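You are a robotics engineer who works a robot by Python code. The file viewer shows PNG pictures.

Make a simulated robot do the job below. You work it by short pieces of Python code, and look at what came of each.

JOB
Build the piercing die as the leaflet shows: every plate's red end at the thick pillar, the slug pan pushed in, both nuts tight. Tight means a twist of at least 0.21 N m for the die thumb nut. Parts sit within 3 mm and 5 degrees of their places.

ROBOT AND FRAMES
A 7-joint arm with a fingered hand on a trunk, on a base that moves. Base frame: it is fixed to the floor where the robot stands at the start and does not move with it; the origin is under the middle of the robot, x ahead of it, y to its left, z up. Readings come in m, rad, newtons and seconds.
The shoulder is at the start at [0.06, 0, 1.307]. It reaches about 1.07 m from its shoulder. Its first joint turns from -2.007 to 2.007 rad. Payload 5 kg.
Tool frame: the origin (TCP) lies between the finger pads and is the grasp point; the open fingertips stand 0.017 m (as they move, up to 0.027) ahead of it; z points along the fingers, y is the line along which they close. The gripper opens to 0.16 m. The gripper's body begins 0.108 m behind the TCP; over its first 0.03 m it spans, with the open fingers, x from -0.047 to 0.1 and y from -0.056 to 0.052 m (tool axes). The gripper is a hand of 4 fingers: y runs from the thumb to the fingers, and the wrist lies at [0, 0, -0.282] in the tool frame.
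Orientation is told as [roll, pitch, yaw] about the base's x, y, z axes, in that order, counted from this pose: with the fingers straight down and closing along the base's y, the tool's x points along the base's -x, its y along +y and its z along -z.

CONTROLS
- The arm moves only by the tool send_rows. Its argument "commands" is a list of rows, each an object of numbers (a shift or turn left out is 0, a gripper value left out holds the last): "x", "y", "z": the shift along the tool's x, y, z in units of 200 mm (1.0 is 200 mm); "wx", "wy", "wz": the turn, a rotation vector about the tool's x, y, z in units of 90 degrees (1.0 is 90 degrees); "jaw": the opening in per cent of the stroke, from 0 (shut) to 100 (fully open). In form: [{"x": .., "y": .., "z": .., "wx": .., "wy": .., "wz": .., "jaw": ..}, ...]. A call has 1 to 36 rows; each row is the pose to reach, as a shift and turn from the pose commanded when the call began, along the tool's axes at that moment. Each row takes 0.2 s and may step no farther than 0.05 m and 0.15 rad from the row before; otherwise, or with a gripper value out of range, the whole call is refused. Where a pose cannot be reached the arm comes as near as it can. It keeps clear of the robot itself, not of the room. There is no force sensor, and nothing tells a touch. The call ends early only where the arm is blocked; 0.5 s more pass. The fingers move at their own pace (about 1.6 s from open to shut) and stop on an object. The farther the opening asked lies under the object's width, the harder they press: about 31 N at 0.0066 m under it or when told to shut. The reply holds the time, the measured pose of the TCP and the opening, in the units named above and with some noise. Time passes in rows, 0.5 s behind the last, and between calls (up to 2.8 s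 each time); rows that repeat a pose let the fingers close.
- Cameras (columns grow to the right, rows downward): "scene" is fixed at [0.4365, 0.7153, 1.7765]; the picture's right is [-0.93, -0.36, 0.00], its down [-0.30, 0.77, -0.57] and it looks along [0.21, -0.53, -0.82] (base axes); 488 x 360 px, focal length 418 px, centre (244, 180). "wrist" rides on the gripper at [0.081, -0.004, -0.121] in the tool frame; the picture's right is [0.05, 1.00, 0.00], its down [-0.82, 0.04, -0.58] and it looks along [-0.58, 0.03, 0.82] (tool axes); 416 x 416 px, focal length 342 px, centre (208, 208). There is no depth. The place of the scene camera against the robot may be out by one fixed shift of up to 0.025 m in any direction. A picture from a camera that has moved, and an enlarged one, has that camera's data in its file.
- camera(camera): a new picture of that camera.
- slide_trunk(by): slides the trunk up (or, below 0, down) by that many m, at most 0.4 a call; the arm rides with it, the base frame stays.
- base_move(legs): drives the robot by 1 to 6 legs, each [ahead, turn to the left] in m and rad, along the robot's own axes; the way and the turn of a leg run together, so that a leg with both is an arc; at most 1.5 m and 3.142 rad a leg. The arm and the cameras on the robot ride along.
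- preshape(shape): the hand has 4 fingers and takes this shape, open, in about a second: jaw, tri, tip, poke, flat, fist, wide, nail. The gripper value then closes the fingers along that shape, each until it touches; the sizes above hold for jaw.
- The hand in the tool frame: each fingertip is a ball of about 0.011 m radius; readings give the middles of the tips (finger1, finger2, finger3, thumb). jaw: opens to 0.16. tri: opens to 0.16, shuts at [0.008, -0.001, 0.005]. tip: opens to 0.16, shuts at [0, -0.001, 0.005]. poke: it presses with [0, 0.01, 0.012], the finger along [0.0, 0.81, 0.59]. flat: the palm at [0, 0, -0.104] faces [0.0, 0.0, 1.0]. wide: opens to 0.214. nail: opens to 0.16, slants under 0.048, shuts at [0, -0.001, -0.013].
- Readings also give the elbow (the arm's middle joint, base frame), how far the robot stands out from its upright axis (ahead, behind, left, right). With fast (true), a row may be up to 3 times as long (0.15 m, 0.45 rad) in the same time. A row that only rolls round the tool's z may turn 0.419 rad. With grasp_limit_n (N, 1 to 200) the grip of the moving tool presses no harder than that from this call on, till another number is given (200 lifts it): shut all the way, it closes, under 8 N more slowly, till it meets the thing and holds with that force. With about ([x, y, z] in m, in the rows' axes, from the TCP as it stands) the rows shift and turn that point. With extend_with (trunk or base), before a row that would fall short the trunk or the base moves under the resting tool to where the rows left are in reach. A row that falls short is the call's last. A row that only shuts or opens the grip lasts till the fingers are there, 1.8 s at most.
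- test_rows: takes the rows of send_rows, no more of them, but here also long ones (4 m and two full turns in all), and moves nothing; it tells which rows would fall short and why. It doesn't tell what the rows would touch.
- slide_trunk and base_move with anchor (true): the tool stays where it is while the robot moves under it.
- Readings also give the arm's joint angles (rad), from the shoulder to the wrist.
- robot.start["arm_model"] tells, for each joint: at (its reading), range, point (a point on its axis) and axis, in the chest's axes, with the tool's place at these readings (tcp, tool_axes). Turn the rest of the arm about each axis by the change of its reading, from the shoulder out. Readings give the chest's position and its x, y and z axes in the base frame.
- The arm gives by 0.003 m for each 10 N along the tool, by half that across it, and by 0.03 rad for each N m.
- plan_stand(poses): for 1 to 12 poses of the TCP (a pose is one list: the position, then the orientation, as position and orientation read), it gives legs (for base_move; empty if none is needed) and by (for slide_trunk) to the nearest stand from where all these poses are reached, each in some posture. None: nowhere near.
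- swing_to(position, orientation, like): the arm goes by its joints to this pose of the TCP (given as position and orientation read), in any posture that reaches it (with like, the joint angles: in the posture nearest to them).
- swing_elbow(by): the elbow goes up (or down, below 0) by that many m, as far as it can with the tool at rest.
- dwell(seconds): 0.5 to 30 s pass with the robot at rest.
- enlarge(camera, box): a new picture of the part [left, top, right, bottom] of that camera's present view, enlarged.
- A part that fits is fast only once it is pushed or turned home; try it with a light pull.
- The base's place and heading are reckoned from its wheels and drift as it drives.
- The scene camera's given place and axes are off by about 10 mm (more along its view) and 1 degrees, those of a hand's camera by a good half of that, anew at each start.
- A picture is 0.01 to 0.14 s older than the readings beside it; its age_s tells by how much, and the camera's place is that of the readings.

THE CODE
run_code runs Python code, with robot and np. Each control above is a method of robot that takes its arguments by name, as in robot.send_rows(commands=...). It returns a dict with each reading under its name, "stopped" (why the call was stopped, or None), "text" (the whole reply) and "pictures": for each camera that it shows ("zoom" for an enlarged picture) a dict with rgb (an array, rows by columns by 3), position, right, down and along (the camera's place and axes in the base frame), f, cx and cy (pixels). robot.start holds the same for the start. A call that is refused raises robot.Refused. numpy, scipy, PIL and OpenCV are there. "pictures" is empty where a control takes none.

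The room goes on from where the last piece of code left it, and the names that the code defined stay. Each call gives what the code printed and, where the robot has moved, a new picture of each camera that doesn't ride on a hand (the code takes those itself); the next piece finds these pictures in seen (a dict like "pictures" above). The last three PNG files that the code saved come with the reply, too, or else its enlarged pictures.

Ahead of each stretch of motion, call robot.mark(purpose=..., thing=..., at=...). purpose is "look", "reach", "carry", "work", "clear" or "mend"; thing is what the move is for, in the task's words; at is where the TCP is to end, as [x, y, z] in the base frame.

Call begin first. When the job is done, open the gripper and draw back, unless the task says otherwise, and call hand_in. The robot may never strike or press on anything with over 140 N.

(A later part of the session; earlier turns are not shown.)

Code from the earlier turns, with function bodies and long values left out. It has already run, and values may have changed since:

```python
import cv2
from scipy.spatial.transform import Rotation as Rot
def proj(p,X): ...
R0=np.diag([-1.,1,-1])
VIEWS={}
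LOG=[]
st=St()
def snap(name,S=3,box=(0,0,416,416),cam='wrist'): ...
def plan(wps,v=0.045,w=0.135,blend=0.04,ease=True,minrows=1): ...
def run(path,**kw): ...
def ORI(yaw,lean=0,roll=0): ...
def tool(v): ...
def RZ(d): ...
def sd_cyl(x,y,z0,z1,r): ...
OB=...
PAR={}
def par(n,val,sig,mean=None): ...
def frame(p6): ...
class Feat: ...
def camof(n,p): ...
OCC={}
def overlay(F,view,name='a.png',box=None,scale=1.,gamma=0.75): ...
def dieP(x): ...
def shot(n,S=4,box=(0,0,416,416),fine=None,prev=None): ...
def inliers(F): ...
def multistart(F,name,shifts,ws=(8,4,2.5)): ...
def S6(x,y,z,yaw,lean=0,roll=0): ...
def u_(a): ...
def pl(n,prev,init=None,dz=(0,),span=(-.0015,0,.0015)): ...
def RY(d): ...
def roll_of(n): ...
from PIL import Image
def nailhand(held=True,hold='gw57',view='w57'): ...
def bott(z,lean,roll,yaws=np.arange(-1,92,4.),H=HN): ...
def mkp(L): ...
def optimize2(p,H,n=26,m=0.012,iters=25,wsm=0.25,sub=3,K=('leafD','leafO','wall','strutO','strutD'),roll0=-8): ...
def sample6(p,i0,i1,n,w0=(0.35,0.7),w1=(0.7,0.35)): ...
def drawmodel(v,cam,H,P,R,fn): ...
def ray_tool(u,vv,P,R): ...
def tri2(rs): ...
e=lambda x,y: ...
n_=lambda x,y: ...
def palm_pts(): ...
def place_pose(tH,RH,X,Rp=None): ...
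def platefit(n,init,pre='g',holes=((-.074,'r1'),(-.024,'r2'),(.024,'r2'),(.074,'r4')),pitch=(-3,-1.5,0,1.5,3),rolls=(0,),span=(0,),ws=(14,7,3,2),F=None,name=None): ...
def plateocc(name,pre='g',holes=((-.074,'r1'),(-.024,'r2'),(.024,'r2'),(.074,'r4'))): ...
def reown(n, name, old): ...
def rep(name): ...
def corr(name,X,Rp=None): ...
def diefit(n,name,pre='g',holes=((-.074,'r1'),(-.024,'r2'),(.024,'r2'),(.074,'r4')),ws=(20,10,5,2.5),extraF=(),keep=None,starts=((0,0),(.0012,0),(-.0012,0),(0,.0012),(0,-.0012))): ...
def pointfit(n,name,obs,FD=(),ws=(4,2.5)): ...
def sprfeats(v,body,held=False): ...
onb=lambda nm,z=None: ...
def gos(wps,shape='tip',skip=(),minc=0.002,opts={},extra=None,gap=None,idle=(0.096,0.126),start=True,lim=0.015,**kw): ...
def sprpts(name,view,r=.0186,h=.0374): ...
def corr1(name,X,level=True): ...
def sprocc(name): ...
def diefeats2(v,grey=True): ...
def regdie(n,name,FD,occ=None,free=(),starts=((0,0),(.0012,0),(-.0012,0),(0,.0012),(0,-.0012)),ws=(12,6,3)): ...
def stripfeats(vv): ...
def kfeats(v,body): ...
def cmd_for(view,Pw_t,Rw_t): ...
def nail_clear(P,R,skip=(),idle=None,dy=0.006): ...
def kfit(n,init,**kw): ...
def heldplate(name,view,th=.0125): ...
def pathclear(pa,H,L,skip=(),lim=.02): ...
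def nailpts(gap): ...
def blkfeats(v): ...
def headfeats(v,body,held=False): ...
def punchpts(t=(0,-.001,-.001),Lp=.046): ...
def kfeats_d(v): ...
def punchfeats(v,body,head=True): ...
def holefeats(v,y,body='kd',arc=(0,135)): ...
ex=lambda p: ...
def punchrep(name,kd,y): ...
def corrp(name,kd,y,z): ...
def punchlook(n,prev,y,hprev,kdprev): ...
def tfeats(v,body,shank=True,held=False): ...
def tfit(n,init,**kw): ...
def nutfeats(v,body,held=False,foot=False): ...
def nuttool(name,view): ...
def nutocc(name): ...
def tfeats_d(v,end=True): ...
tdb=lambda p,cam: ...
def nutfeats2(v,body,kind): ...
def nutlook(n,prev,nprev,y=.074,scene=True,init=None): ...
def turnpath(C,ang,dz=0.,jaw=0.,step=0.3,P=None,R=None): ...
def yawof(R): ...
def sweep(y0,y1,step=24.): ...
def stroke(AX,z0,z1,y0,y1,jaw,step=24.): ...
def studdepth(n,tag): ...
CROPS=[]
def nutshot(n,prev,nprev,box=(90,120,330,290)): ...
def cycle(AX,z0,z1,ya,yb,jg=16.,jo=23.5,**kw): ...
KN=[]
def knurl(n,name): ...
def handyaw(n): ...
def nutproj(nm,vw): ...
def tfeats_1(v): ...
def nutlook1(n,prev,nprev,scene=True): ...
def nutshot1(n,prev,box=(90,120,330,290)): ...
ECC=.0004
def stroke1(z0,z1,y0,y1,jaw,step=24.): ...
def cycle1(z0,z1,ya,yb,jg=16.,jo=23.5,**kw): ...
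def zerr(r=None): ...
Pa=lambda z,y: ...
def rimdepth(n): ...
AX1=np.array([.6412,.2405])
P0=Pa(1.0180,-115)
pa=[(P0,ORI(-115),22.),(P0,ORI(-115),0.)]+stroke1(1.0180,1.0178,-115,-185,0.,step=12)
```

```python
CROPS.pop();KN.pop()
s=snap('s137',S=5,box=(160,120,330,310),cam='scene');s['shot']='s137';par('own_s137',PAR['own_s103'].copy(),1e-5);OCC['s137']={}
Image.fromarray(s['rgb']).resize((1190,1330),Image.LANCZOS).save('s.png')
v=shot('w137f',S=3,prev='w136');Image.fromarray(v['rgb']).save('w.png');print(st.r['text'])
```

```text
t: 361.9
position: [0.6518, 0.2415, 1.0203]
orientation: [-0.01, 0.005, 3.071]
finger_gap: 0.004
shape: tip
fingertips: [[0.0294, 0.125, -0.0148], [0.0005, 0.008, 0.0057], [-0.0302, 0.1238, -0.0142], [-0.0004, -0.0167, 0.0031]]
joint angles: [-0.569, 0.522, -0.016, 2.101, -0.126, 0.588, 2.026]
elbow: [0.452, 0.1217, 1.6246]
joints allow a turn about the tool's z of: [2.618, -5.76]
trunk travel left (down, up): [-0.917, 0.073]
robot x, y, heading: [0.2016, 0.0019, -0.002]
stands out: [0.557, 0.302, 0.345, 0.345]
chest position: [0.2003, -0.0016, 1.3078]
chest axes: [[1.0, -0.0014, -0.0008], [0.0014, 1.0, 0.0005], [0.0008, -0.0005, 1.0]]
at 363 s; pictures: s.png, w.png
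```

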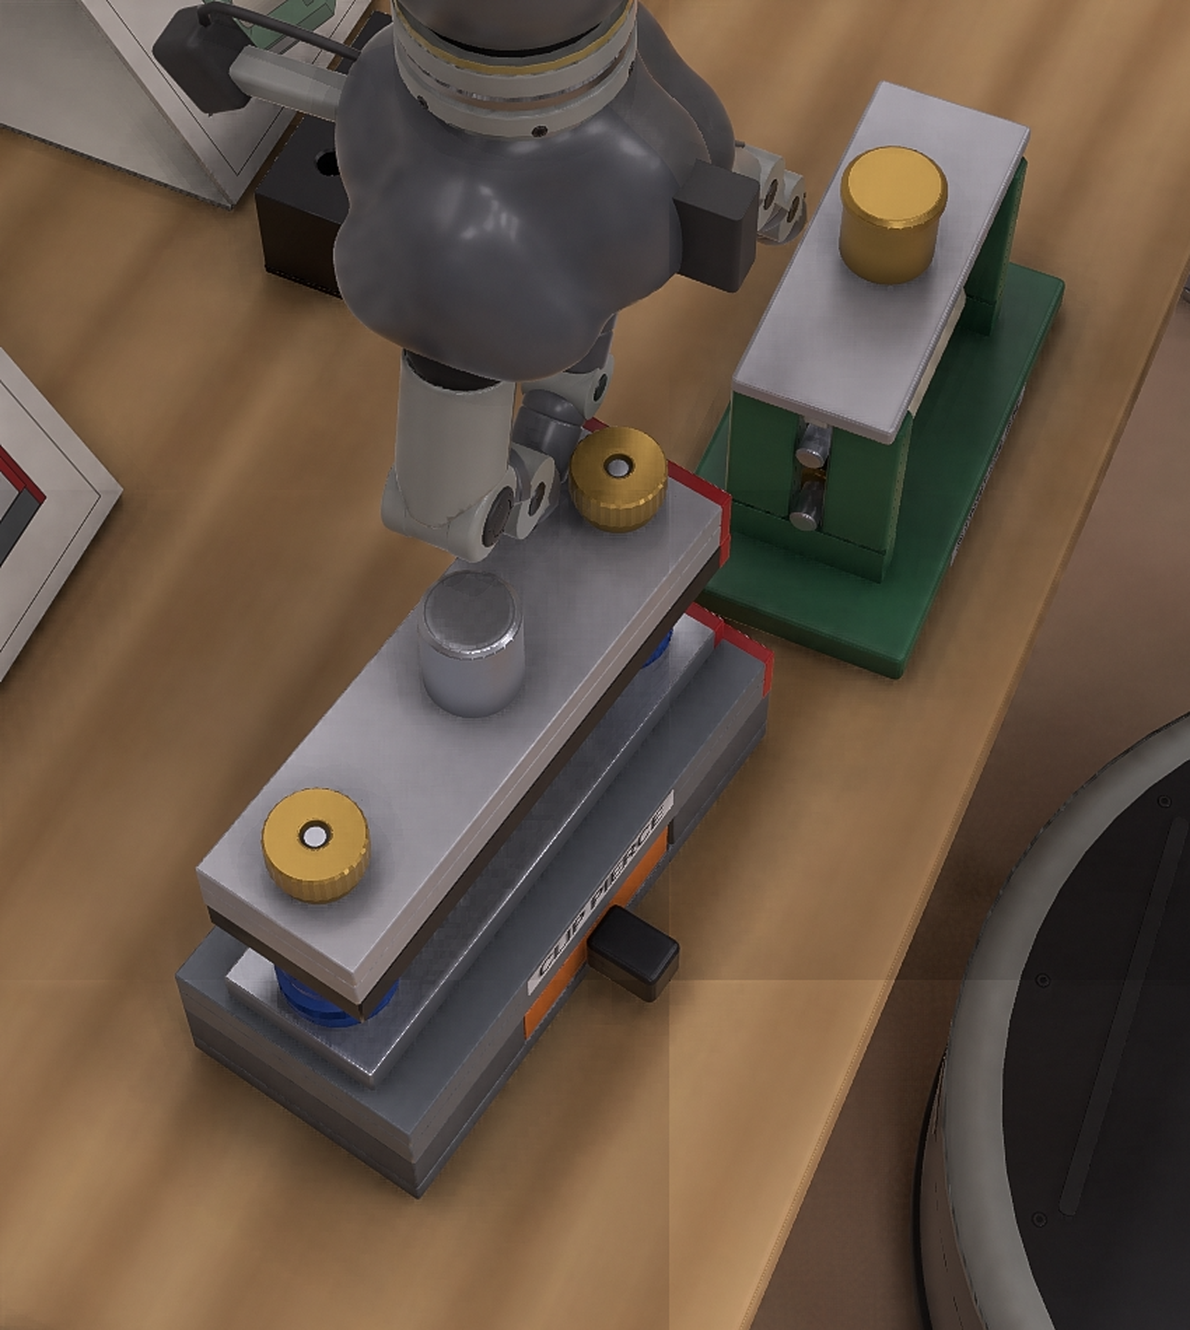

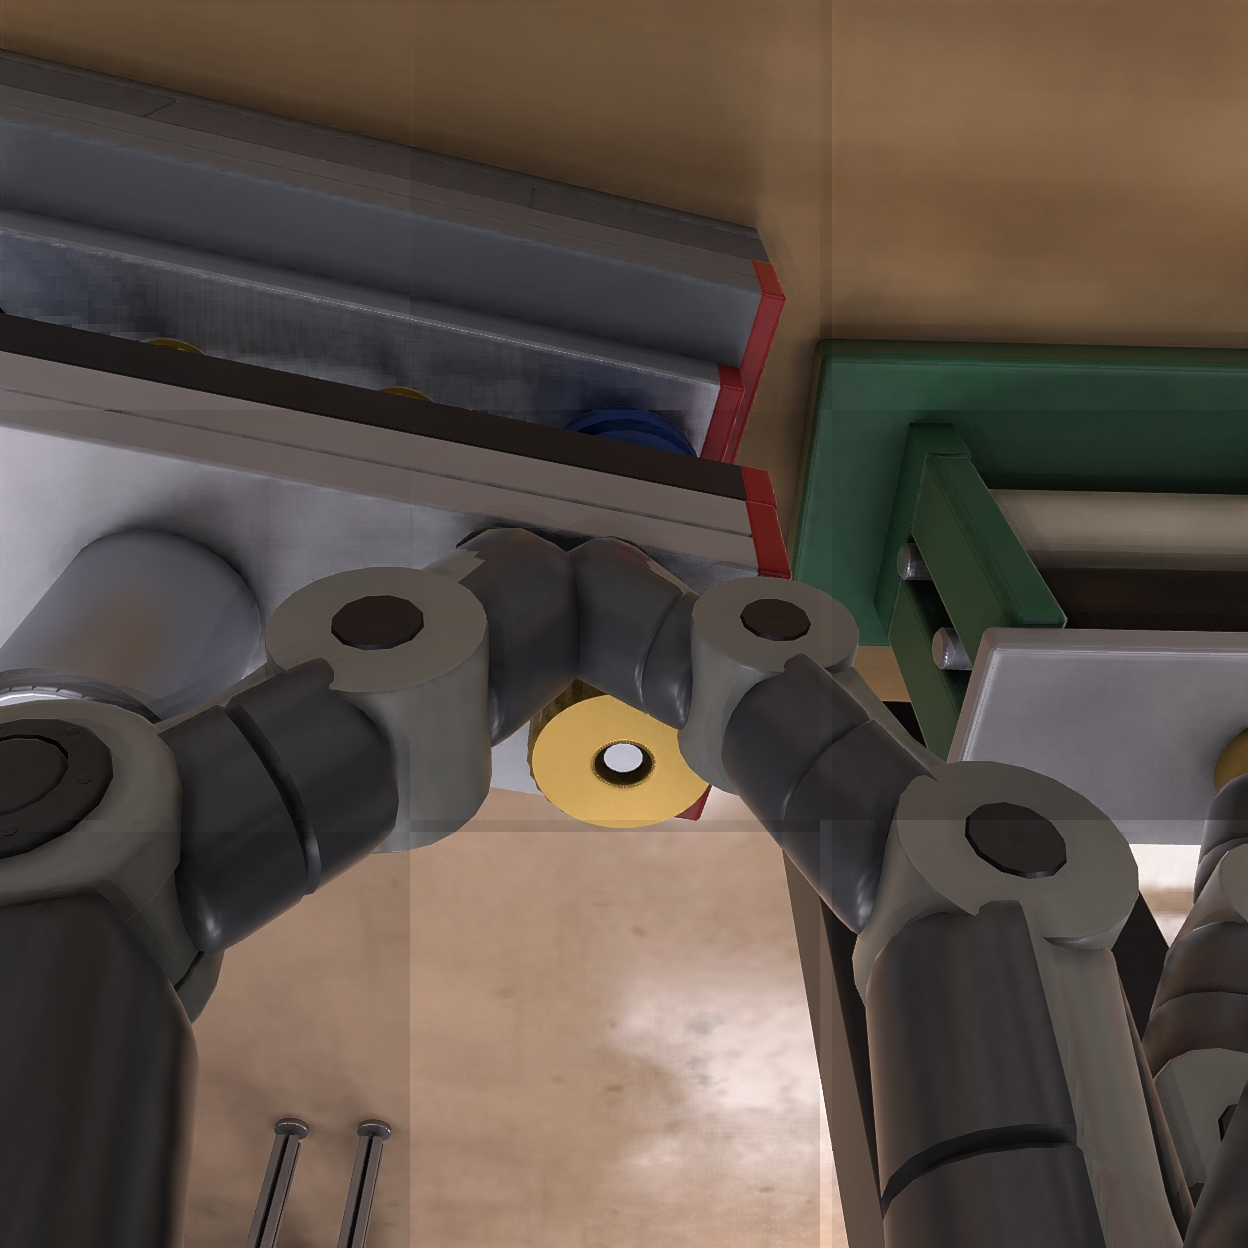

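```python
Pn,Rn_=tool(camof('w137f',PAR));print('tool now',Pn,yawof(Rn_),'cmd',st.P)
DIE0=PAR['die'].copy()
# the top plate in the scene picture
c=camof('s137',PAR);k=s['rgb'].shape[1]/1190.
def onplane(c,uv,z):
    d=c['along']+c['right']*(uv[0]-c['cx'])/c['f']+c['down']*(uv[1]-c['cy'])/c['f'];d=np.array(d);p=np.array(c['position']);return p+d*(z-p[2])/d[2]
n1=onplane(c,np.array([618,466])*k,.917+.1035);n2=onplane(c,np.array([315,835])*k,.917+.1035)
print(n1,n2,np.linalg.norm(n1-n2),np.degrees(np.arctan2(-(n2-n1)[0],(n2-n1)[1])),(n1+n2)/2,DIE0)
print('old',dieP([0,-.074,0]),dieP([0,.074,0]))
n='w137f';par('n'+n,np.r_[n1[:2],.917+.0865,0,0,0],[.004,.004,.003,.01,.01,1e-4]);OCC[n]={}
f=snap('w137g',S=6,box=(170,220,250,290));f['shot']=n
FN=[Feat('w137g','n'+n,'c',lambda p:([0,0,p['nH'][0]],p['nRh'][0]),name='nut hole',n=60,occ=False,thr=1.),Feat('w137g','n'+n,'c',lambda p:([0,0,p['nH'][0]],p['nRt'][0]),arc=(60,180),name='nut rim',n=100,occ=False,thr=1.)]
OCC['w137g']={}
print(multistart(FN,'n'+n,[[a,b_,0] for a in np.arange(-.006,.0061,.002) for b_ in np.arange(-.006,.0061,.002)],ws=(16,8,4,2)));print(PAR['n'+n].round(4));nuttool('n'+n,n)
PAR['nw137g']=PAR['n'+n].copy();print('rim depth',rimdepth('w137g'))
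overlay(FN,'w137g','w.png',scale=2)
# has the oiler moved?
a=camof('s103',PAR) ;print(a['rgb'].shape,[k_ for k_ in VIEWS if k_.startswith('s')][-12:])
```

```text
tool now [0.6426 0.2437 1.0215] 175.6401331712324 cmd [0.6412 0.2401 1.0178]
[0.6197 0.2371 1.0205] [0.6543 0.3811 1.0205] 0.14811818039025693 -13.501828565379338 [0.637  0.3091 1.0205] [ 0.6443  0.3126  0.917  -0.     -0.0002 -0.053 ]
old [0.6404 0.2387 0.917 ] [0.6482 0.3865 0.9169]
100
[ 0.6186  0.2383  1.005  -0.0007 -0.0016 -0.    ]
nut grip point in tool [-23.57   7.21   2.99] axis [-0.003 -0.007 -1.   ]
rim depth 1.4400000000000002
(720, 540, 3) ['s102m', 's102l', 's103', 's103n', 's106', 'sw107', 'sw108', 'sw109', 'sw126', 'sw127', 'sw128', 's137']
at 363 s; pictures: w.png
```

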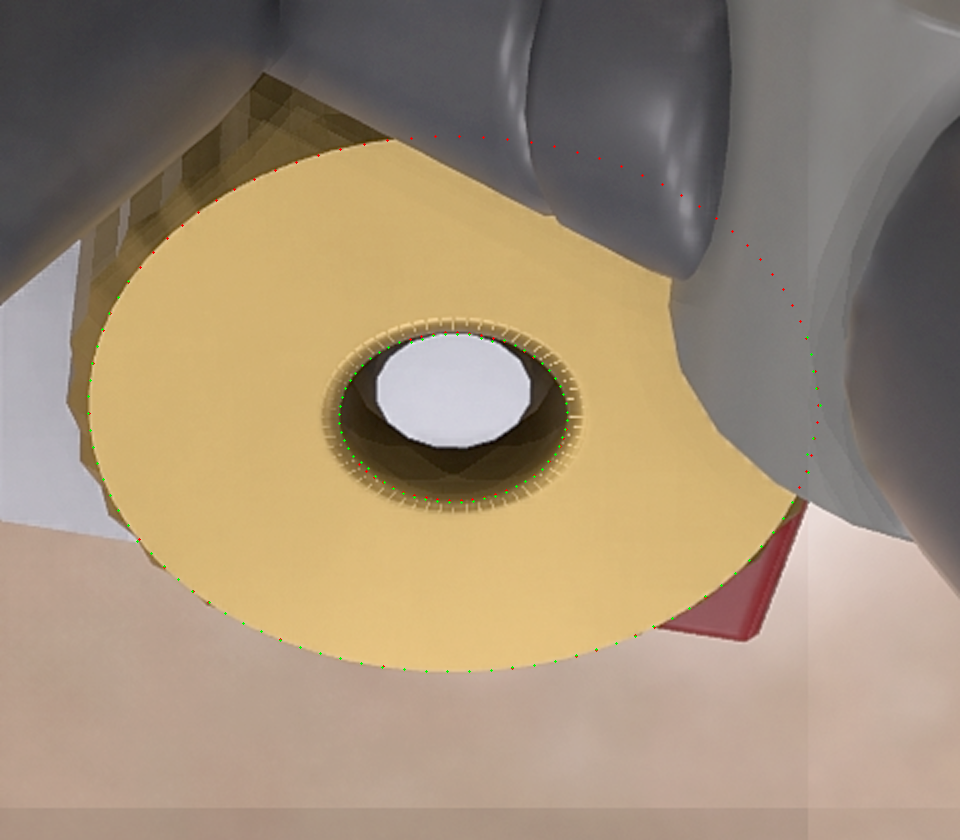

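```python
o0,Rd0=frame(DIE0)
PAR['die']=np.r_[(n1+n2)[:2]/2,DIE0[2],DIE0[3:5],np.arctan2(-(n2-n1)[0],(n2-n1)[1])]
o1,Rd1=frame(PAR['die']);print(dieP([0,-.074,0]),dieP([0,.074,0]))
if 'OB0' not in globals(): OB0=dict(OB)
for k_ in ('die','pil1','stud1','pil2','stud2','handle','black','top','shank','pu1','pu2','sprB','sprA','btA','btB','grey','nut2'):
    OB[k_]=(lambda f:lambda X:f((np.asarray(X)-o1)@Rd1@Rd0.T+o0))(OB0[k_])
OB.pop('nutA',None);OB['nut1']=sd_cyl(*n1[:2],1.0038,1.022,.015)
for P_,R_,r in LOG:
    if 283<r['t']<295:
        Rm=Rot.from_euler('xyz',r['orientation']).as_matrix()@R0;print(r['t'],round(yawof(R_)),Rot.from_matrix(Rm@R_.T).as_rotvec().round(4),r['finger_gap'],np.round(r['fingertips'],4)[[1,3]].tolist())
AX1=np.array([.6197,.2371])+(np.array([.6412,.2405])-[.6404,.2387]);print(AX1)
wps=[(st.P+[.002,0,.024],st.R,10),(Pa(1.044,-140),ORI(-140),25),(Pa(1.036,-105),ORI(-105),25),(Pa(1.0195,-92),ORI(-92),25)]
pth=plan(wps,v=.03,w=.25,blend=.008);print(len(pth),clear2(pth,'tip',('table','stud1','pil1'),.02,None,None,False))
for p_ in pth: print(p_[0].round(4),round(yawof(p_[1])),round(p_[2]),clear2([p_,p_],'tip',('table','stud1','pil1','top','black','pu1'),.02,None,None,False))
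# oiler check against an earlier scene picture
a=camof('s103',PAR);b=camof('s137',PAR);print(a['f'],a['cx'],a['cy'],b['f'],b['cx'],b['cy'])
p0=robot.start['pictures']['scene']['rgb'];p1=robot.camera(camera='scene')['pictures']['scene']['rgb']
Image.fromarray(np.concatenate([cv2.resize(p[110:300,170:330],None,fx=4,fy=4,interpolation=cv2.INTER_CUBIC) for p in(p0,p1)],1)).save('s.png')
```

```text
[0.6198 0.2371 0.917 ] [0.6543 0.381  0.917 ]
283.6 -60 [-0.0019  0.0012  0.0012] 0.0266 [[0.0007, 0.0233, 0.006], [0.0002, -0.0265, 0.0038]]
285.6 -100 [-0.0063 -0.0009 -0.0007] 0.0241 [[-0.0001, 0.0181, 0.0052], [0.0001, -0.0221, 0.0014]]
286.9 -136 [-0.0014 -0.0014  0.0086] 0.024 [[-0.0003, 0.0191, 0.0058], [0.0001, -0.0209, 0.0018]]
289.8 -92 [-0.0041 -0.0029  0.0017] 0.0221 [[-0.0004, 0.02, 0.0052], [-0.0008, -0.0232, 0.0039]]
290.9 -100 [ 0.0033 -0.0046  0.0103] 0.022 [[-0.0004, 0.02, 0.0052], [0.0002, -0.0221, 0.0028]]
292.5 -121 [-0.0015 -0.0026  0.0148] 0.0221 [[-0.0004, 0.02, 0.0052], [0.0002, -0.0221, 0.0028]]
294.0 -121 [-0.0014 -0.0003 -0.0012] 0.0381 [[0.0006, 0.0288, 0.0056], [0.0003, -0.0316, 0.004]]
[0.6205 0.2389]
10 {'top': (-0.0021, 'f2', 9), 'shank': (0.0145, 'th', 1.5), 'nut1': (-0.0022, 'f2', 0)}
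[0.6422 0.2401 1.0308] 175 5 {'shank': (0.0149, 'th', 1), 'nut1': (-0.0022, 'f2', 1)}
[0.6396 0.2399 1.0422] -178 12 {'shank': (0.015, 'th', 0), 'nut1': (0.0067, 'f2', 1)}
[0.6334 0.2394 1.0428] -165 17 {'shank': (0.0153, 'th', 0), 'nut1': (0.0077, 'th', 1)}
[0.6272 0.239  1.0434] -153 21 {'nut1': (0.0083, 'th', 1)}
[0.6214 0.2386 1.0438] -141 25 {'nut1': (0.0098, 'f2', 1)}
[0.6208 0.2387 1.0413] -128 25 {'nut1': (0.0081, 'f2', 1)}
[0.6208 0.2387 1.0384] -116 25 {'nut1': (0.0066, 'f2', 0)}
[0.6209 0.2388 1.0334] -103 25 {'nut1': (0.0047, 'f2', 0)}
[0.6209 0.2389 1.0234] -95 25 {'nut1': (0.0031, 'th', 1)}
[0.6209 0.2389 1.0195] -92 25 {'nut1': (0.003, 'th', 1)}
2509.8 396.0 48.0 2091.5 420.0 300.0
at 363 s; pictures: s.png
```

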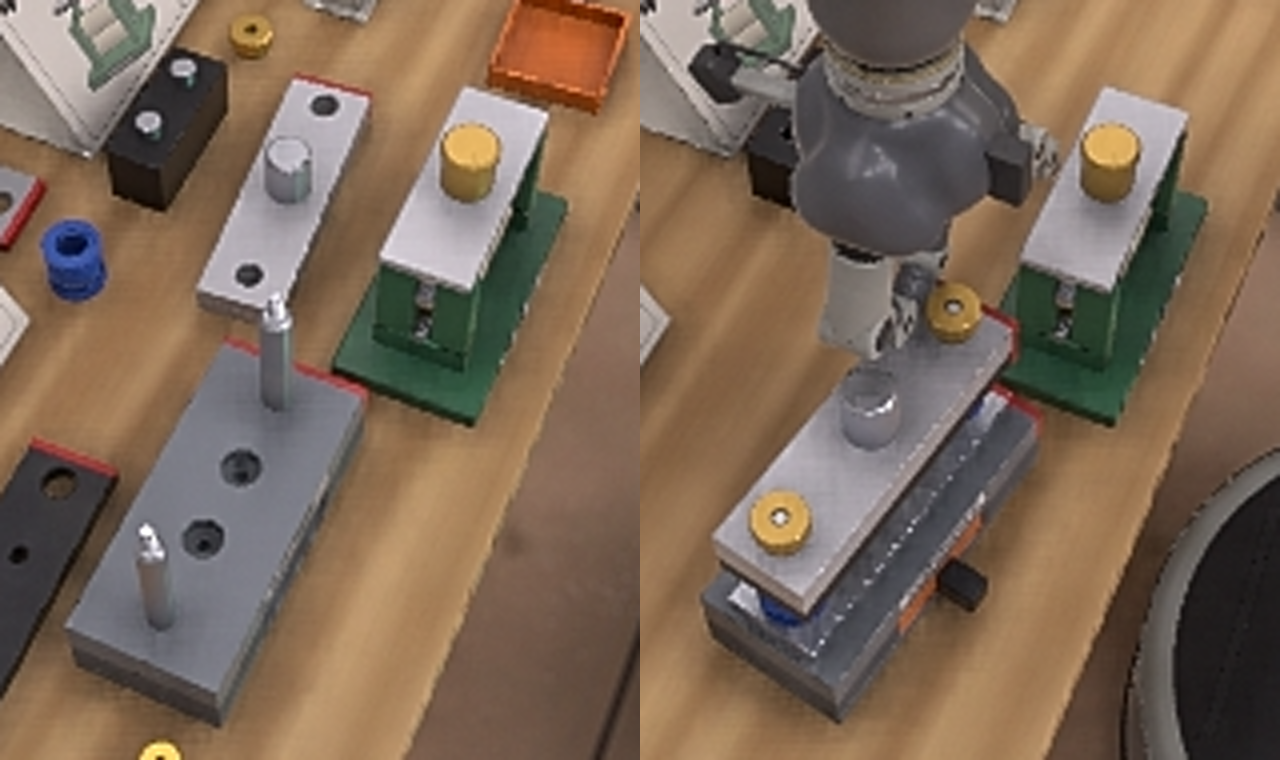

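```python
robot.mark(purpose='mend',thing='second die thumb nut',at=[.6205,.2389,1.0195])
run(pth,fast=True);print(round(zerr(),4));print(np.round(st.r['fingertips'],4))
nutshot1('w138','w136');print(rimdepth('w138'));KN.clear();knurl('w138','nw138')
for a,b in (('nw119','w119'),('nw120','w120'),('nw121','w121'),('nw122','w122'),('nw133','w133'),('nw134','w134'),('nw136','w136'),('nw138','w138')): print(b,nutproj(a,b).round(2),end=' ');nuttool(a,b)
```

```text
t 366.0 stop None pos [0.6212, 0.2416, 1.0174] err mm [ 0.3  2.7 -2.1] rot err [-0.001  0.01  -0.004] gap 0.0414 q [-0.281, 0.525, 0.346, 2.161, -0.496, 0.595, 0.773] chest [0.2, -0.0017, 1.3089]
-0.0043
[[ 0.0294  0.125  -0.0148]
 [-0.0008  0.032   0.0066]
 [-0.03    0.1252 -0.0153]
 [ 0.0001 -0.0332  0.0034]]
nut grip point in tool [-5.42 -2.39  7.83] axis [-0.012 -0.013 -1.   ]
41 foot z in die 81.52
0.06000000000000001
teeth 18 amp 0.073 phase deg 10.14
w119 [191.23 208.99] nut grip point in tool [ 0.02 -1.32  5.72] axis [ 0.007  0.001 -1.   ]
w120 [191.41 209.85] nut grip point in tool [-0.12 -1.23  5.26] axis [ 0.013  0.002 -1.   ]
w121 [191.96 210.82] nut grip point in tool [-0.82 -0.96  5.55] axis [ 0.011 -0.003 -1.   ]
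w122 [192.21 209.14] nut grip point in tool [ 0.12 -0.91  5.46] axis [ 0.012  0.002 -1.   ]
w133 [190.74 207.89] nut grip point in tool [ 1.17 -1.56  4.86] axis [ 0.013  0.005 -1.   ]
w134 [191.98 207.24] nut grip point in tool [ 0.01 -1.04  6.98] axis [ 0.016  0.001 -1.   ]
w136 [192.76 213.54] nut grip point in tool [-0.72 -0.6   3.46] axis [ 0.014  0.005 -1.   ]
w138 [188.41 216.24] nut grip point in tool [-5.42 -2.39  7.83] axis [-0.012 -0.013 -1.   ]
at 366 s; pictures: scene, w.png, a.png, k.png
```

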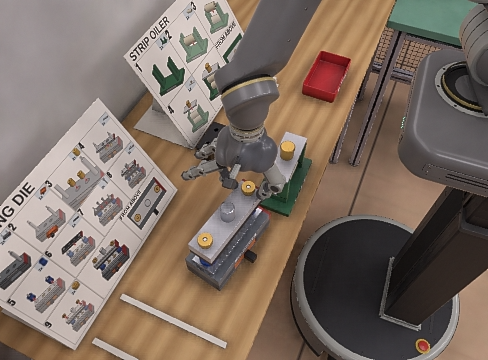

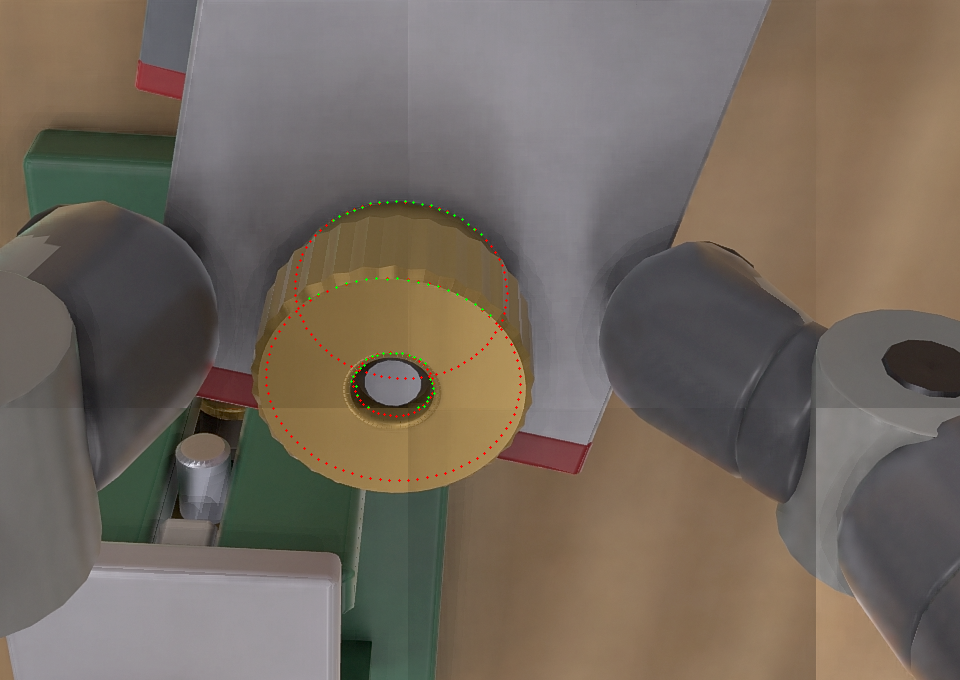

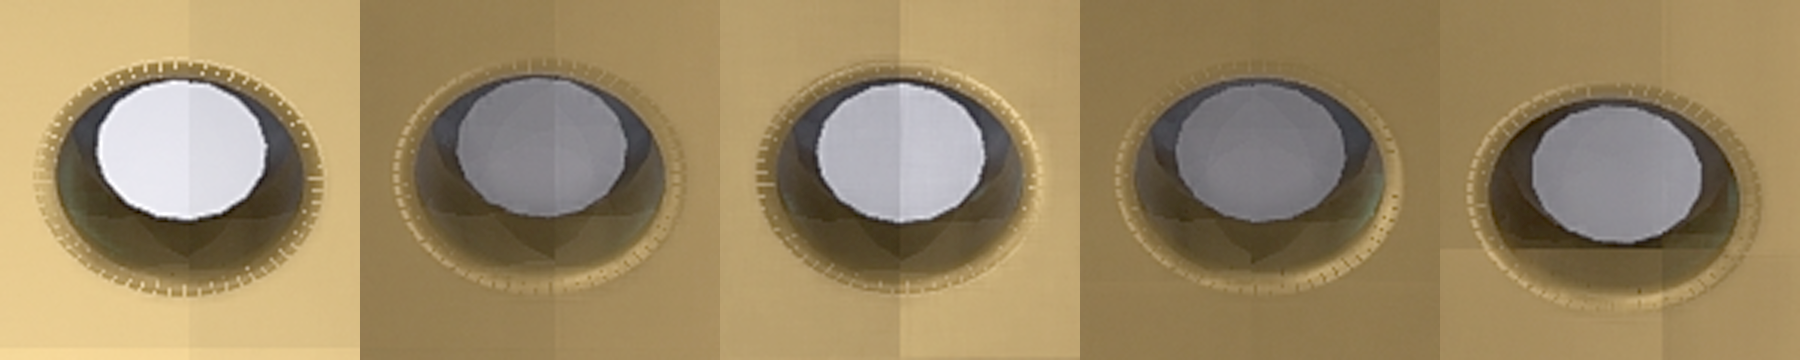

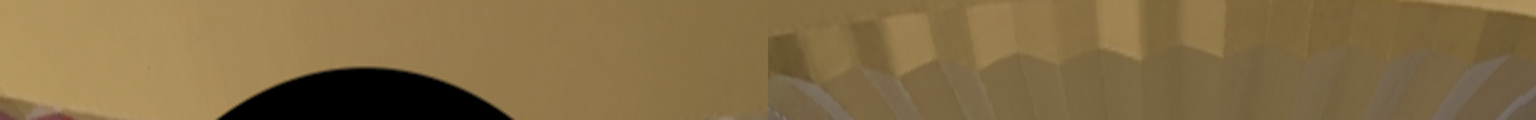

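```python
n='w138';P,R=tool(camof(n,PAR))
par('n'+n,np.r_[P+R@[-.002,-.0025,.0165],0,0,0],[.004,.004,.004,.01,.01,1e-4])
FN=nutfeats2(n,'n'+n,'w');k=multistart(FN,'n'+n,[[a,b_,z] for a in(-.0015,0,.0015) for b_ in(-.0015,0,.0015) for z in(-.001,.001)],ws=(12,6,3,2));print(k);nuttool('n'+n,n);print(nutproj('n'+n,n),rimdepth(n))
overlay(FN,n,'w.png')
def rawtool(p):
    Ct=np.array([robot.start['pictures']['wrist'][k] for k in('right','down','along')]).T if False else None
    return np.array(p['position']),np.array([p['right'],p['down'],p['along']]).T
def restpose(N=8):
    L=[rawtool(robot.camera(camera='wrist')['pictures']['wrist']) for i in range(N)]
    return np.mean([l[0] for l in L],0),Rot.from_matrix(np.array([l[1] for l in L])).mean().as_matrix(),np.std([l[0] for l in L],0),np.std([Rot.from_matrix(l[1]@L[0][1].T).as_rotvec() for l in L],0)
pc,Rc,sp,sr=restpose();print(pc,sp,sr)
PAR['own_tmp']=np.zeros(6)
for k in ('w122','w133','w136','w138'):
    v=VIEWS[k];Rm=Rot.from_euler('xyz',v['r']['orientation']).as_matrix()@R0;Pm=np.array(v['r']['position'])
    pr,Rr=rawtool(v);print(k,'cam in tool',(Rm.T@(pr-Pm)).round(4),Rot.from_matrix(Rm.T@Rr).as_rotvec().round(4),'vs cmd',(v['Rc'].T@(pr-v['Pc'])).round(4),Rot.from_matrix(v['Rc'].T@Rr).as_rotvec().round(4))
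print('now vs cmd',(st.R.T@(pc-st.P)).round(4),Rot.from_matrix(st.R.T@Rc).as_rotvec().round(4))
```

```text
85
nut grip point in tool [-1.97 -2.43  1.94] axis [ 0.008 -0.009 -1.   ]
[188.053  217.9261] 1.42
[0.6212 0.3219 1.1378] [0. 0. 0.] [0. 0. 0.]
w122 cam in tool [ 0.0787 -0.0035 -0.1186] [-0.493  -0.4655  1.466 ] vs cmd [ 0.0779 -0.0045 -0.1207] [-0.4943 -0.466   1.4672]
w133 cam in tool [ 0.0802 -0.0033 -0.1203] [-0.4915 -0.4659  1.466 ] vs cmd [ 0.0786 -0.0041 -0.1207] [-0.4953 -0.4605  1.4644]
w136 cam in tool [ 0.0808 -0.0037 -0.12  ] [-0.4918 -0.4668  1.4693] vs cmd [ 0.0794 -0.0057 -0.1209] [-0.502  -0.4519  1.4662]
w138 cam in tool [ 0.0801 -0.0044 -0.1204] [-0.4931 -0.4642  1.465 ] vs cmd [ 0.083  -0.0026 -0.1183] [-0.4852 -0.4734  1.466 ]
now vs cmd [ 0.083  -0.0026 -0.1183] [-0.4852 -0.4734  1.466 ]
at 366 s; pictures: w.png
```

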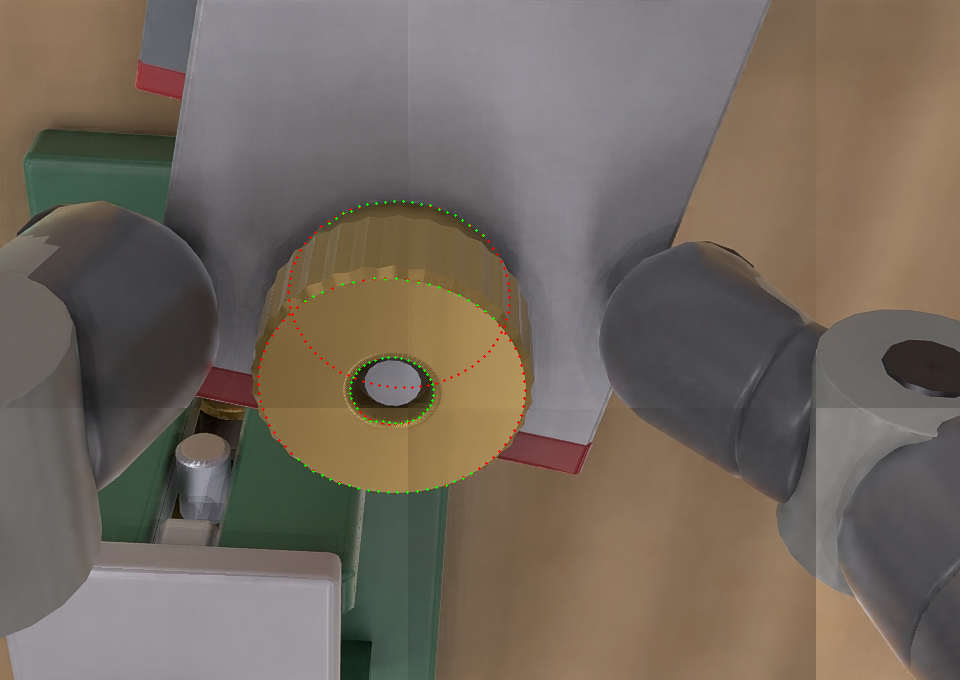

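```python
c_=nuttool('nw138','w138')
st.P=np.array(st.r['position'],float);st.R=Rot.from_euler('xyz',st.r['orientation']).as_matrix()@R0
Rl=ORI(yawof(st.R));Pc_=st.P+st.R@(c_-np.array([.0003,-.0011,.0038]));print(Pc_,Rot.from_matrix(Rl@st.R.T).as_rotvec())
robot.mark(purpose='work',thing='second die thumb nut',at=[float(x) for x in Pc_])
CN=Pc_+Rl@[0,-.0011,0]
pa=[(Pc_,Rl,23.5),(Pc_,Rl,22.),(Pc_,Rl,0.)]+[(CN+RZ(a)@(Pc_-CN),RZ(a)@Rl,0.) for a in(-2.5,-6,-8)]
run(pa,grasp_limit_n=28);print('lag',round(zerr(),4));print(np.round(st.r['fingertips'],4))
def nutshot2(n,prev,nprev):
    v=shot(n,S=4,prev=prev,box=(90,120,330,290));P,R=tool(camof(n,PAR))
    par('n'+n,np.r_[P+R@[0,-.001,.018],0,0,0],[.004,.004,.004,.01,.01,1e-4]);OCC[n]={}
    FN=nutfeats2(n,'n'+n,'w');k=multistart(FN,'n'+n,[[a,b_,z] for a in(-.002,0,.002) for b_ in(-.002,0,.002) for z in(-.002,0,.002)],ws=(12,6,3,2));nuttool('n'+n,n);print(k,'rim depth',rimdepth(n))
    overlay(FN,n,'w.png')
nutshot2('w139','w138','w138');KN.clear();knurl('w138','nw138');knurl('w139','nw139')
v=VIEWS['w139'];print(Rot.from_matrix(v['Rc'].T@rawtool(v)[1]).as_rotvec().round(4))
```

```text
nut grip point in tool [-1.97 -2.43  1.94] axis [ 0.008 -0.009 -1.   ]
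[0.6198 0.2394 1.0193] [ 0.0006 -0.01    0.    ]
t 367.9 stop None pos [0.6209, 0.2445, 1.0189] err mm [ 1.1  5.3 -0.4] rot err [ 0.005 -0.002  0.014] gap 0.0253 q [-0.314, 0.511, 0.314, 2.169, -0.461, 0.576, 0.885] chest [0.1993, 0.0011, 1.3085]
lag 0.0136
[[ 0.0306  0.1033  0.0008]
 [-0.0001  0.0174  0.0033]
 [-0.0299  0.1047 -0.0005]
 [-0.0005 -0.0208  0.002 ]]
nut grip point in tool [-5.44 -0.36  6.08] axis [-0.005  0.001 -1.   ]
25 rim depth 0.06000000000000001
teeth 22 amp 0.062 phase deg 10.38
teeth 22 amp 0.047 phase deg 6.6
[-0.489  -0.4583  1.4569]
at 368 s; pictures: scene, w.png, k.png
```

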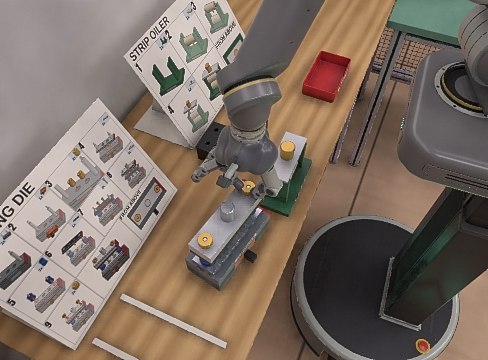

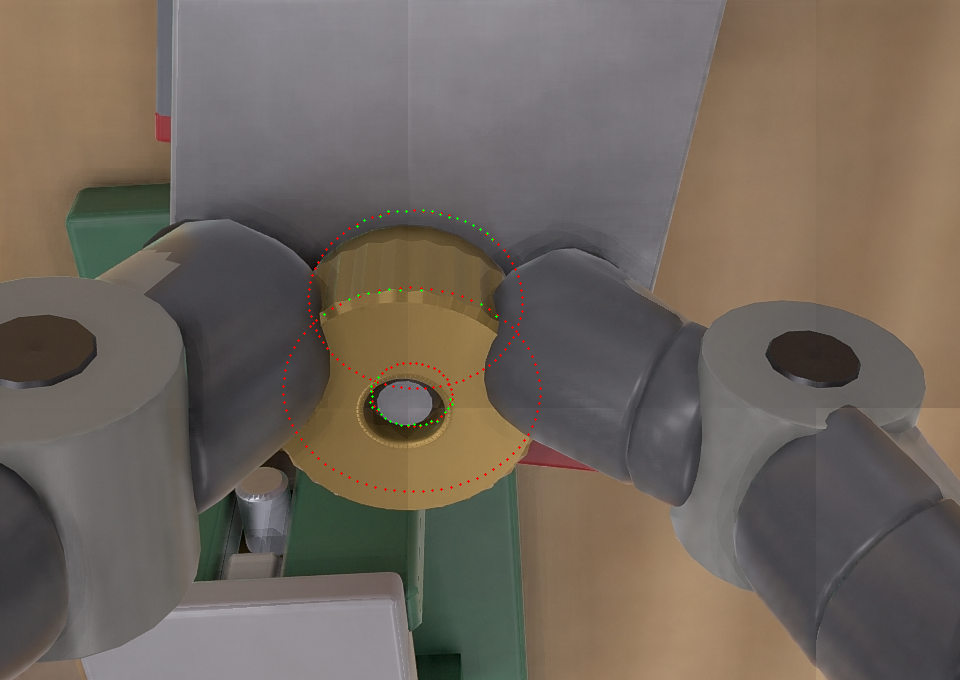

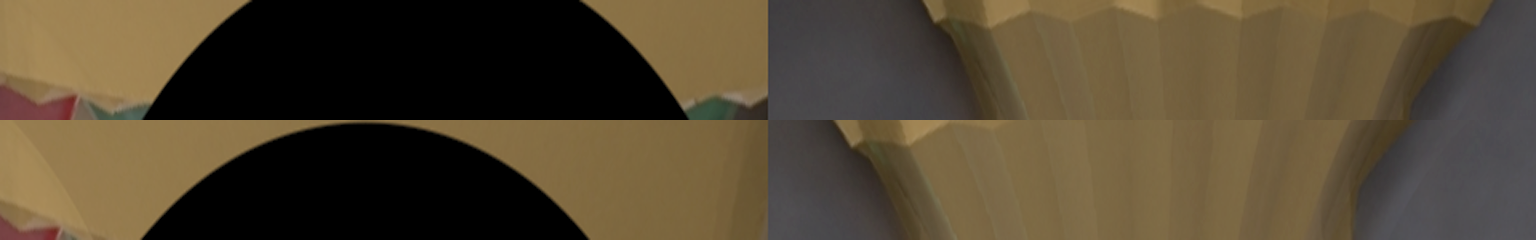

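```python
robot.mark(purpose='clear',thing='second die thumb nut',at=[float(x) for x in st.P])
run([(st.P.copy(),st.R.copy(),25.)],grasp_limit_n=28);print('lag',round(zerr(),4));print(np.round(st.r['fingertips'],4))
nutshot2('w140','w138','w138')
n='w139';P,R=tool(camof(n,PAR));par('n'+n,np.r_[P+R@[-.005,-.0005,.0165],0,0,0],[.004,.004,.004,.01,.01,1e-4])
FN=nutfeats2(n,'n'+n,'w')[:2];k=multistart(FN,'n'+n,[[a,b_,z] for a in(-.0015,0,.0015) for b_ in(-.0015,0,.0015) for z in(-.001,.001)],ws=(12,6,3,2));print(k);nuttool('n'+n,n);print(rimdepth(n))
for k in ('w138','w139','w140'):
    v=VIEWS[k];print(k,Rot.from_matrix(v['Rc'].T@rawtool(v)[1]).as_rotvec().round(4),(v['Rc'].T@(rawtool(v)[0]-v['Pc'])).round(4),PAR['n'+k][:3].round(4))
s=snap('s140',S=5,box=(160,120,330,310),cam='scene');s['shot']='s140';par('own_s140',PAR['own_s103'].copy(),1e-5);OCC['s140']={}
Image.fromarray(s['rgb']).resize((1190,1330),Image.LANCZOS).save('s.png')
```

```text
t 369.2 stop None pos [0.6202, 0.2382, 1.0181] err mm [ 0.4 -1.  -1.2] rot err [0.    0.002 0.005] gap 0.0407 q [-0.312, 0.51, 0.309, 2.178, -0.463, 0.574, 0.89] chest [0.2, -0.0012, 1.3084]
lag 0.0046
[[ 0.0304  0.1211 -0.0114]
 [ 0.0002  0.0307  0.0057]
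 [-0.0295  0.1195 -0.0103]
 [-0.0003 -0.0322  0.0045]]
nut grip point in tool [ 0.9  -0.31  2.61] axis [ 0.01  -0.007 -1.   ]
83 rim depth 1.4400000000000002
72
nut grip point in tool [-5.26 -1.11  2.79] axis [ 0.008  0.001 -1.   ]
1.42
w138 [-0.4852 -0.4734  1.466 ] [ 0.083  -0.0026 -0.1183] [0.6177 0.2384 1.0044]
w139 [-0.489  -0.4583  1.4569] [ 0.084  -0.0046 -0.1206] [0.6176 0.2375 1.005 ]
w140 [-0.489  -0.465   1.4615] [ 0.0786 -0.0048 -0.1205] [0.6174 0.2377 1.0055]
at 369 s; pictures: scene, w.png, s.png
```

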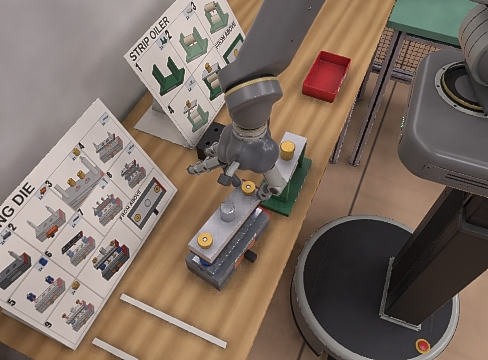

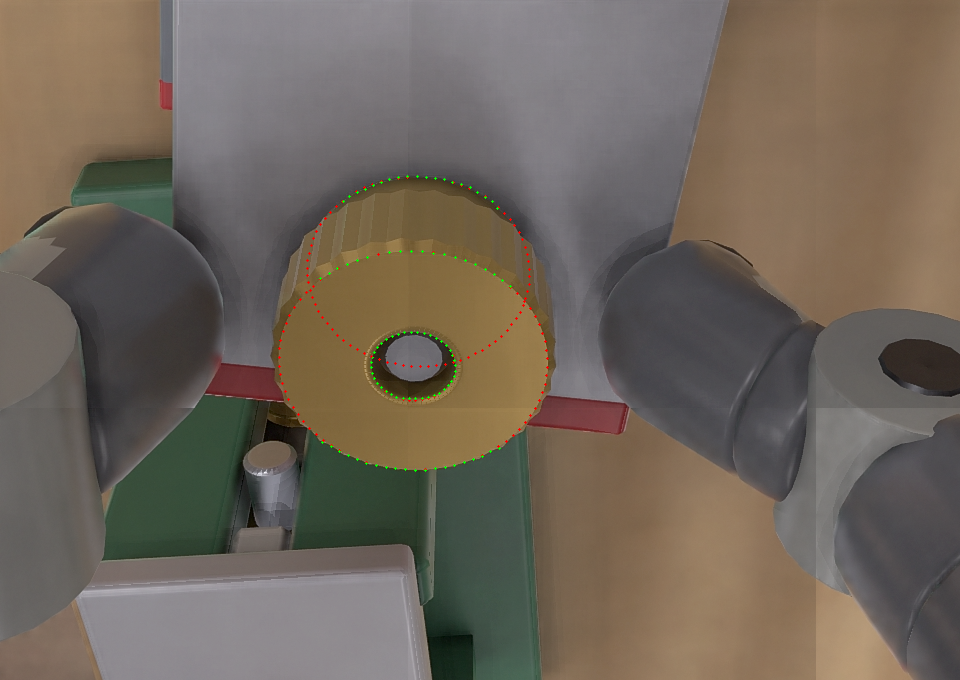

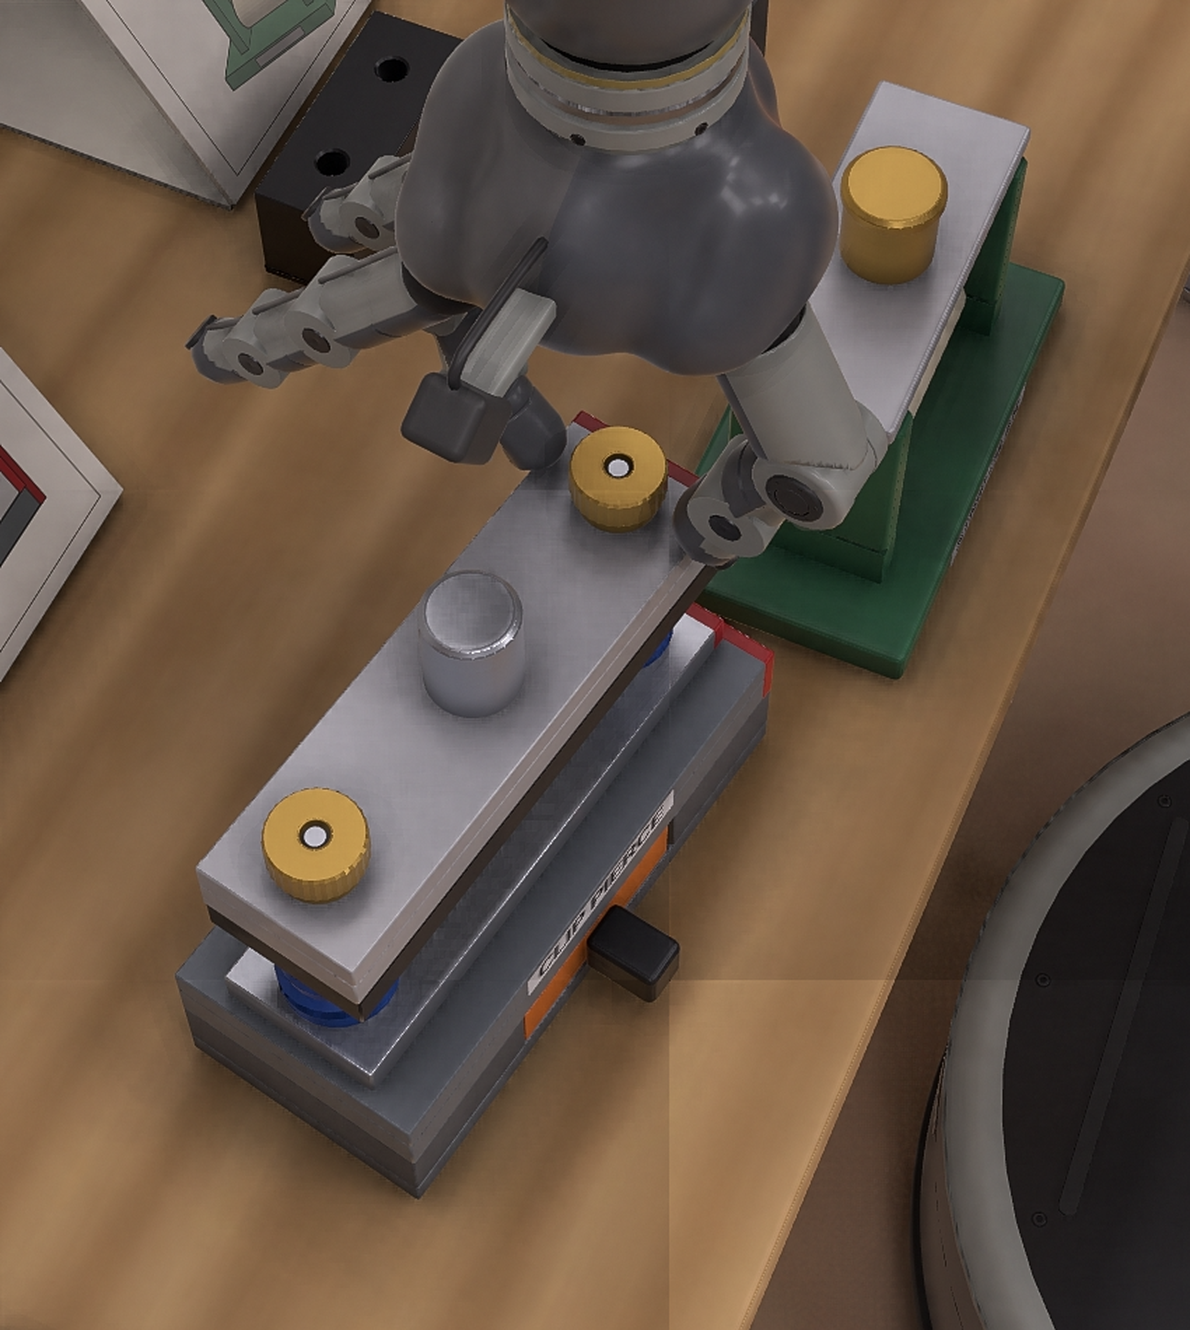

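```python
def unwrap(vw,o,z0,z1,r,angs,mode='side'):
    c=camof(vw,PAR);zz=np.linspace(z0,z1,40)
    if mode=='side': X=o+np.stack([r*np.cos(angs)[None]+0*zz[:,None],r*np.sin(angs)[None]+0*zz[:,None],zz[:,None]+0*angs[None]],-1)
    else: X=o+np.stack([zz[:,None]*np.cos(angs)[None],zz[:,None]*np.sin(angs)[None],r+0*zz[:,None]*angs[None]],-1)
    uv=proj(c,X.reshape(-1,3)).reshape(X.shape[:-1]+(2,)).astype(np.float32)-.5;return cv2.remap(c['rgb'],uv[...,0],uv[...,1],cv2.INTER_CUBIC)
rows_=[]
A=np.radians(np.arange(30,140,.1))
for k in ('w138','w139','w140'):
    o=PAR['n'+k][:3];im=unwrap(k,o,.019,.013,.0148,A);rows_.append(cv2.resize(im,None,fx=1.3,fy=3,interpolation=cv2.INTER_CUBIC))
A2=np.radians(np.arange(-150,-40,.1))
for k in ('w138','w139','w140'):
    o=PAR['n'+k][:3];im=unwrap(k,o,.0135,.0158,.0171,A2,'top');rows_.append(cv2.resize(im,None,fx=1.3,fy=2,interpolation=cv2.INTER_CUBIC))
A3=np.radians(np.arange(60,170,.1))
for k in ('s137','s140'):
    im=unwrap(k,np.r_[n1[:2],1.0025],.019,.010,.0148,A3);rows_.append(cv2.resize(im,None,fx=1.3,fy=3,interpolation=cv2.INTER_CUBIC))
im=np.concatenate(rows_,0);Image.fromarray((255*np.clip(im/200.,0,1)**.8).astype(np.uint8)).save('k.png')
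for P_,R_,r in LOG:
    if 289<r['t']<295 or r['t']>365: print(r['t'],r['joint angles'],r['orientation'],r['robot x, y, heading'])
```

```text
289.8 [-0.442, 0.728, 0.445, 1.785, -0.672, 0.852, 0.939] [0.003, -0.004, -1.604] [0.2017, 0.0019, -0.0]
290.9 [-0.461, 0.719, 0.417, 1.792, -0.639, 0.831, 1.054] [0.004, 0.004, -1.735] [0.2017, 0.0019, -0.0]
292.5 [-0.508, 0.71, 0.358, 1.785, -0.578, 0.826, 1.374] [0.003, 0.0, -2.097] [0.2017, 0.0019, -0.0]
294.0 [-0.51, 0.709, 0.354, 1.787, -0.574, 0.824, 1.384] [0.001, -0.001, -2.113] [0.2017, 0.0019, -0.0]
366.0 [-0.281, 0.525, 0.346, 2.161, -0.496, 0.595, 0.773] [-0.01, -0.001, -1.61] [0.2017, 0.0019, -0.0]
367.9 [-0.314, 0.511, 0.314, 2.169, -0.461, 0.576, 0.885] [0.001, 0.005, -1.736] [0.2017, 0.0019, -0.0]
369.2 [-0.312, 0.51, 0.309, 2.178, -0.463, 0.574, 0.89] [-0.002, 0.0, -1.745] [0.2017, 0.0019, -0.0]
at 369 s; pictures: k.png
```

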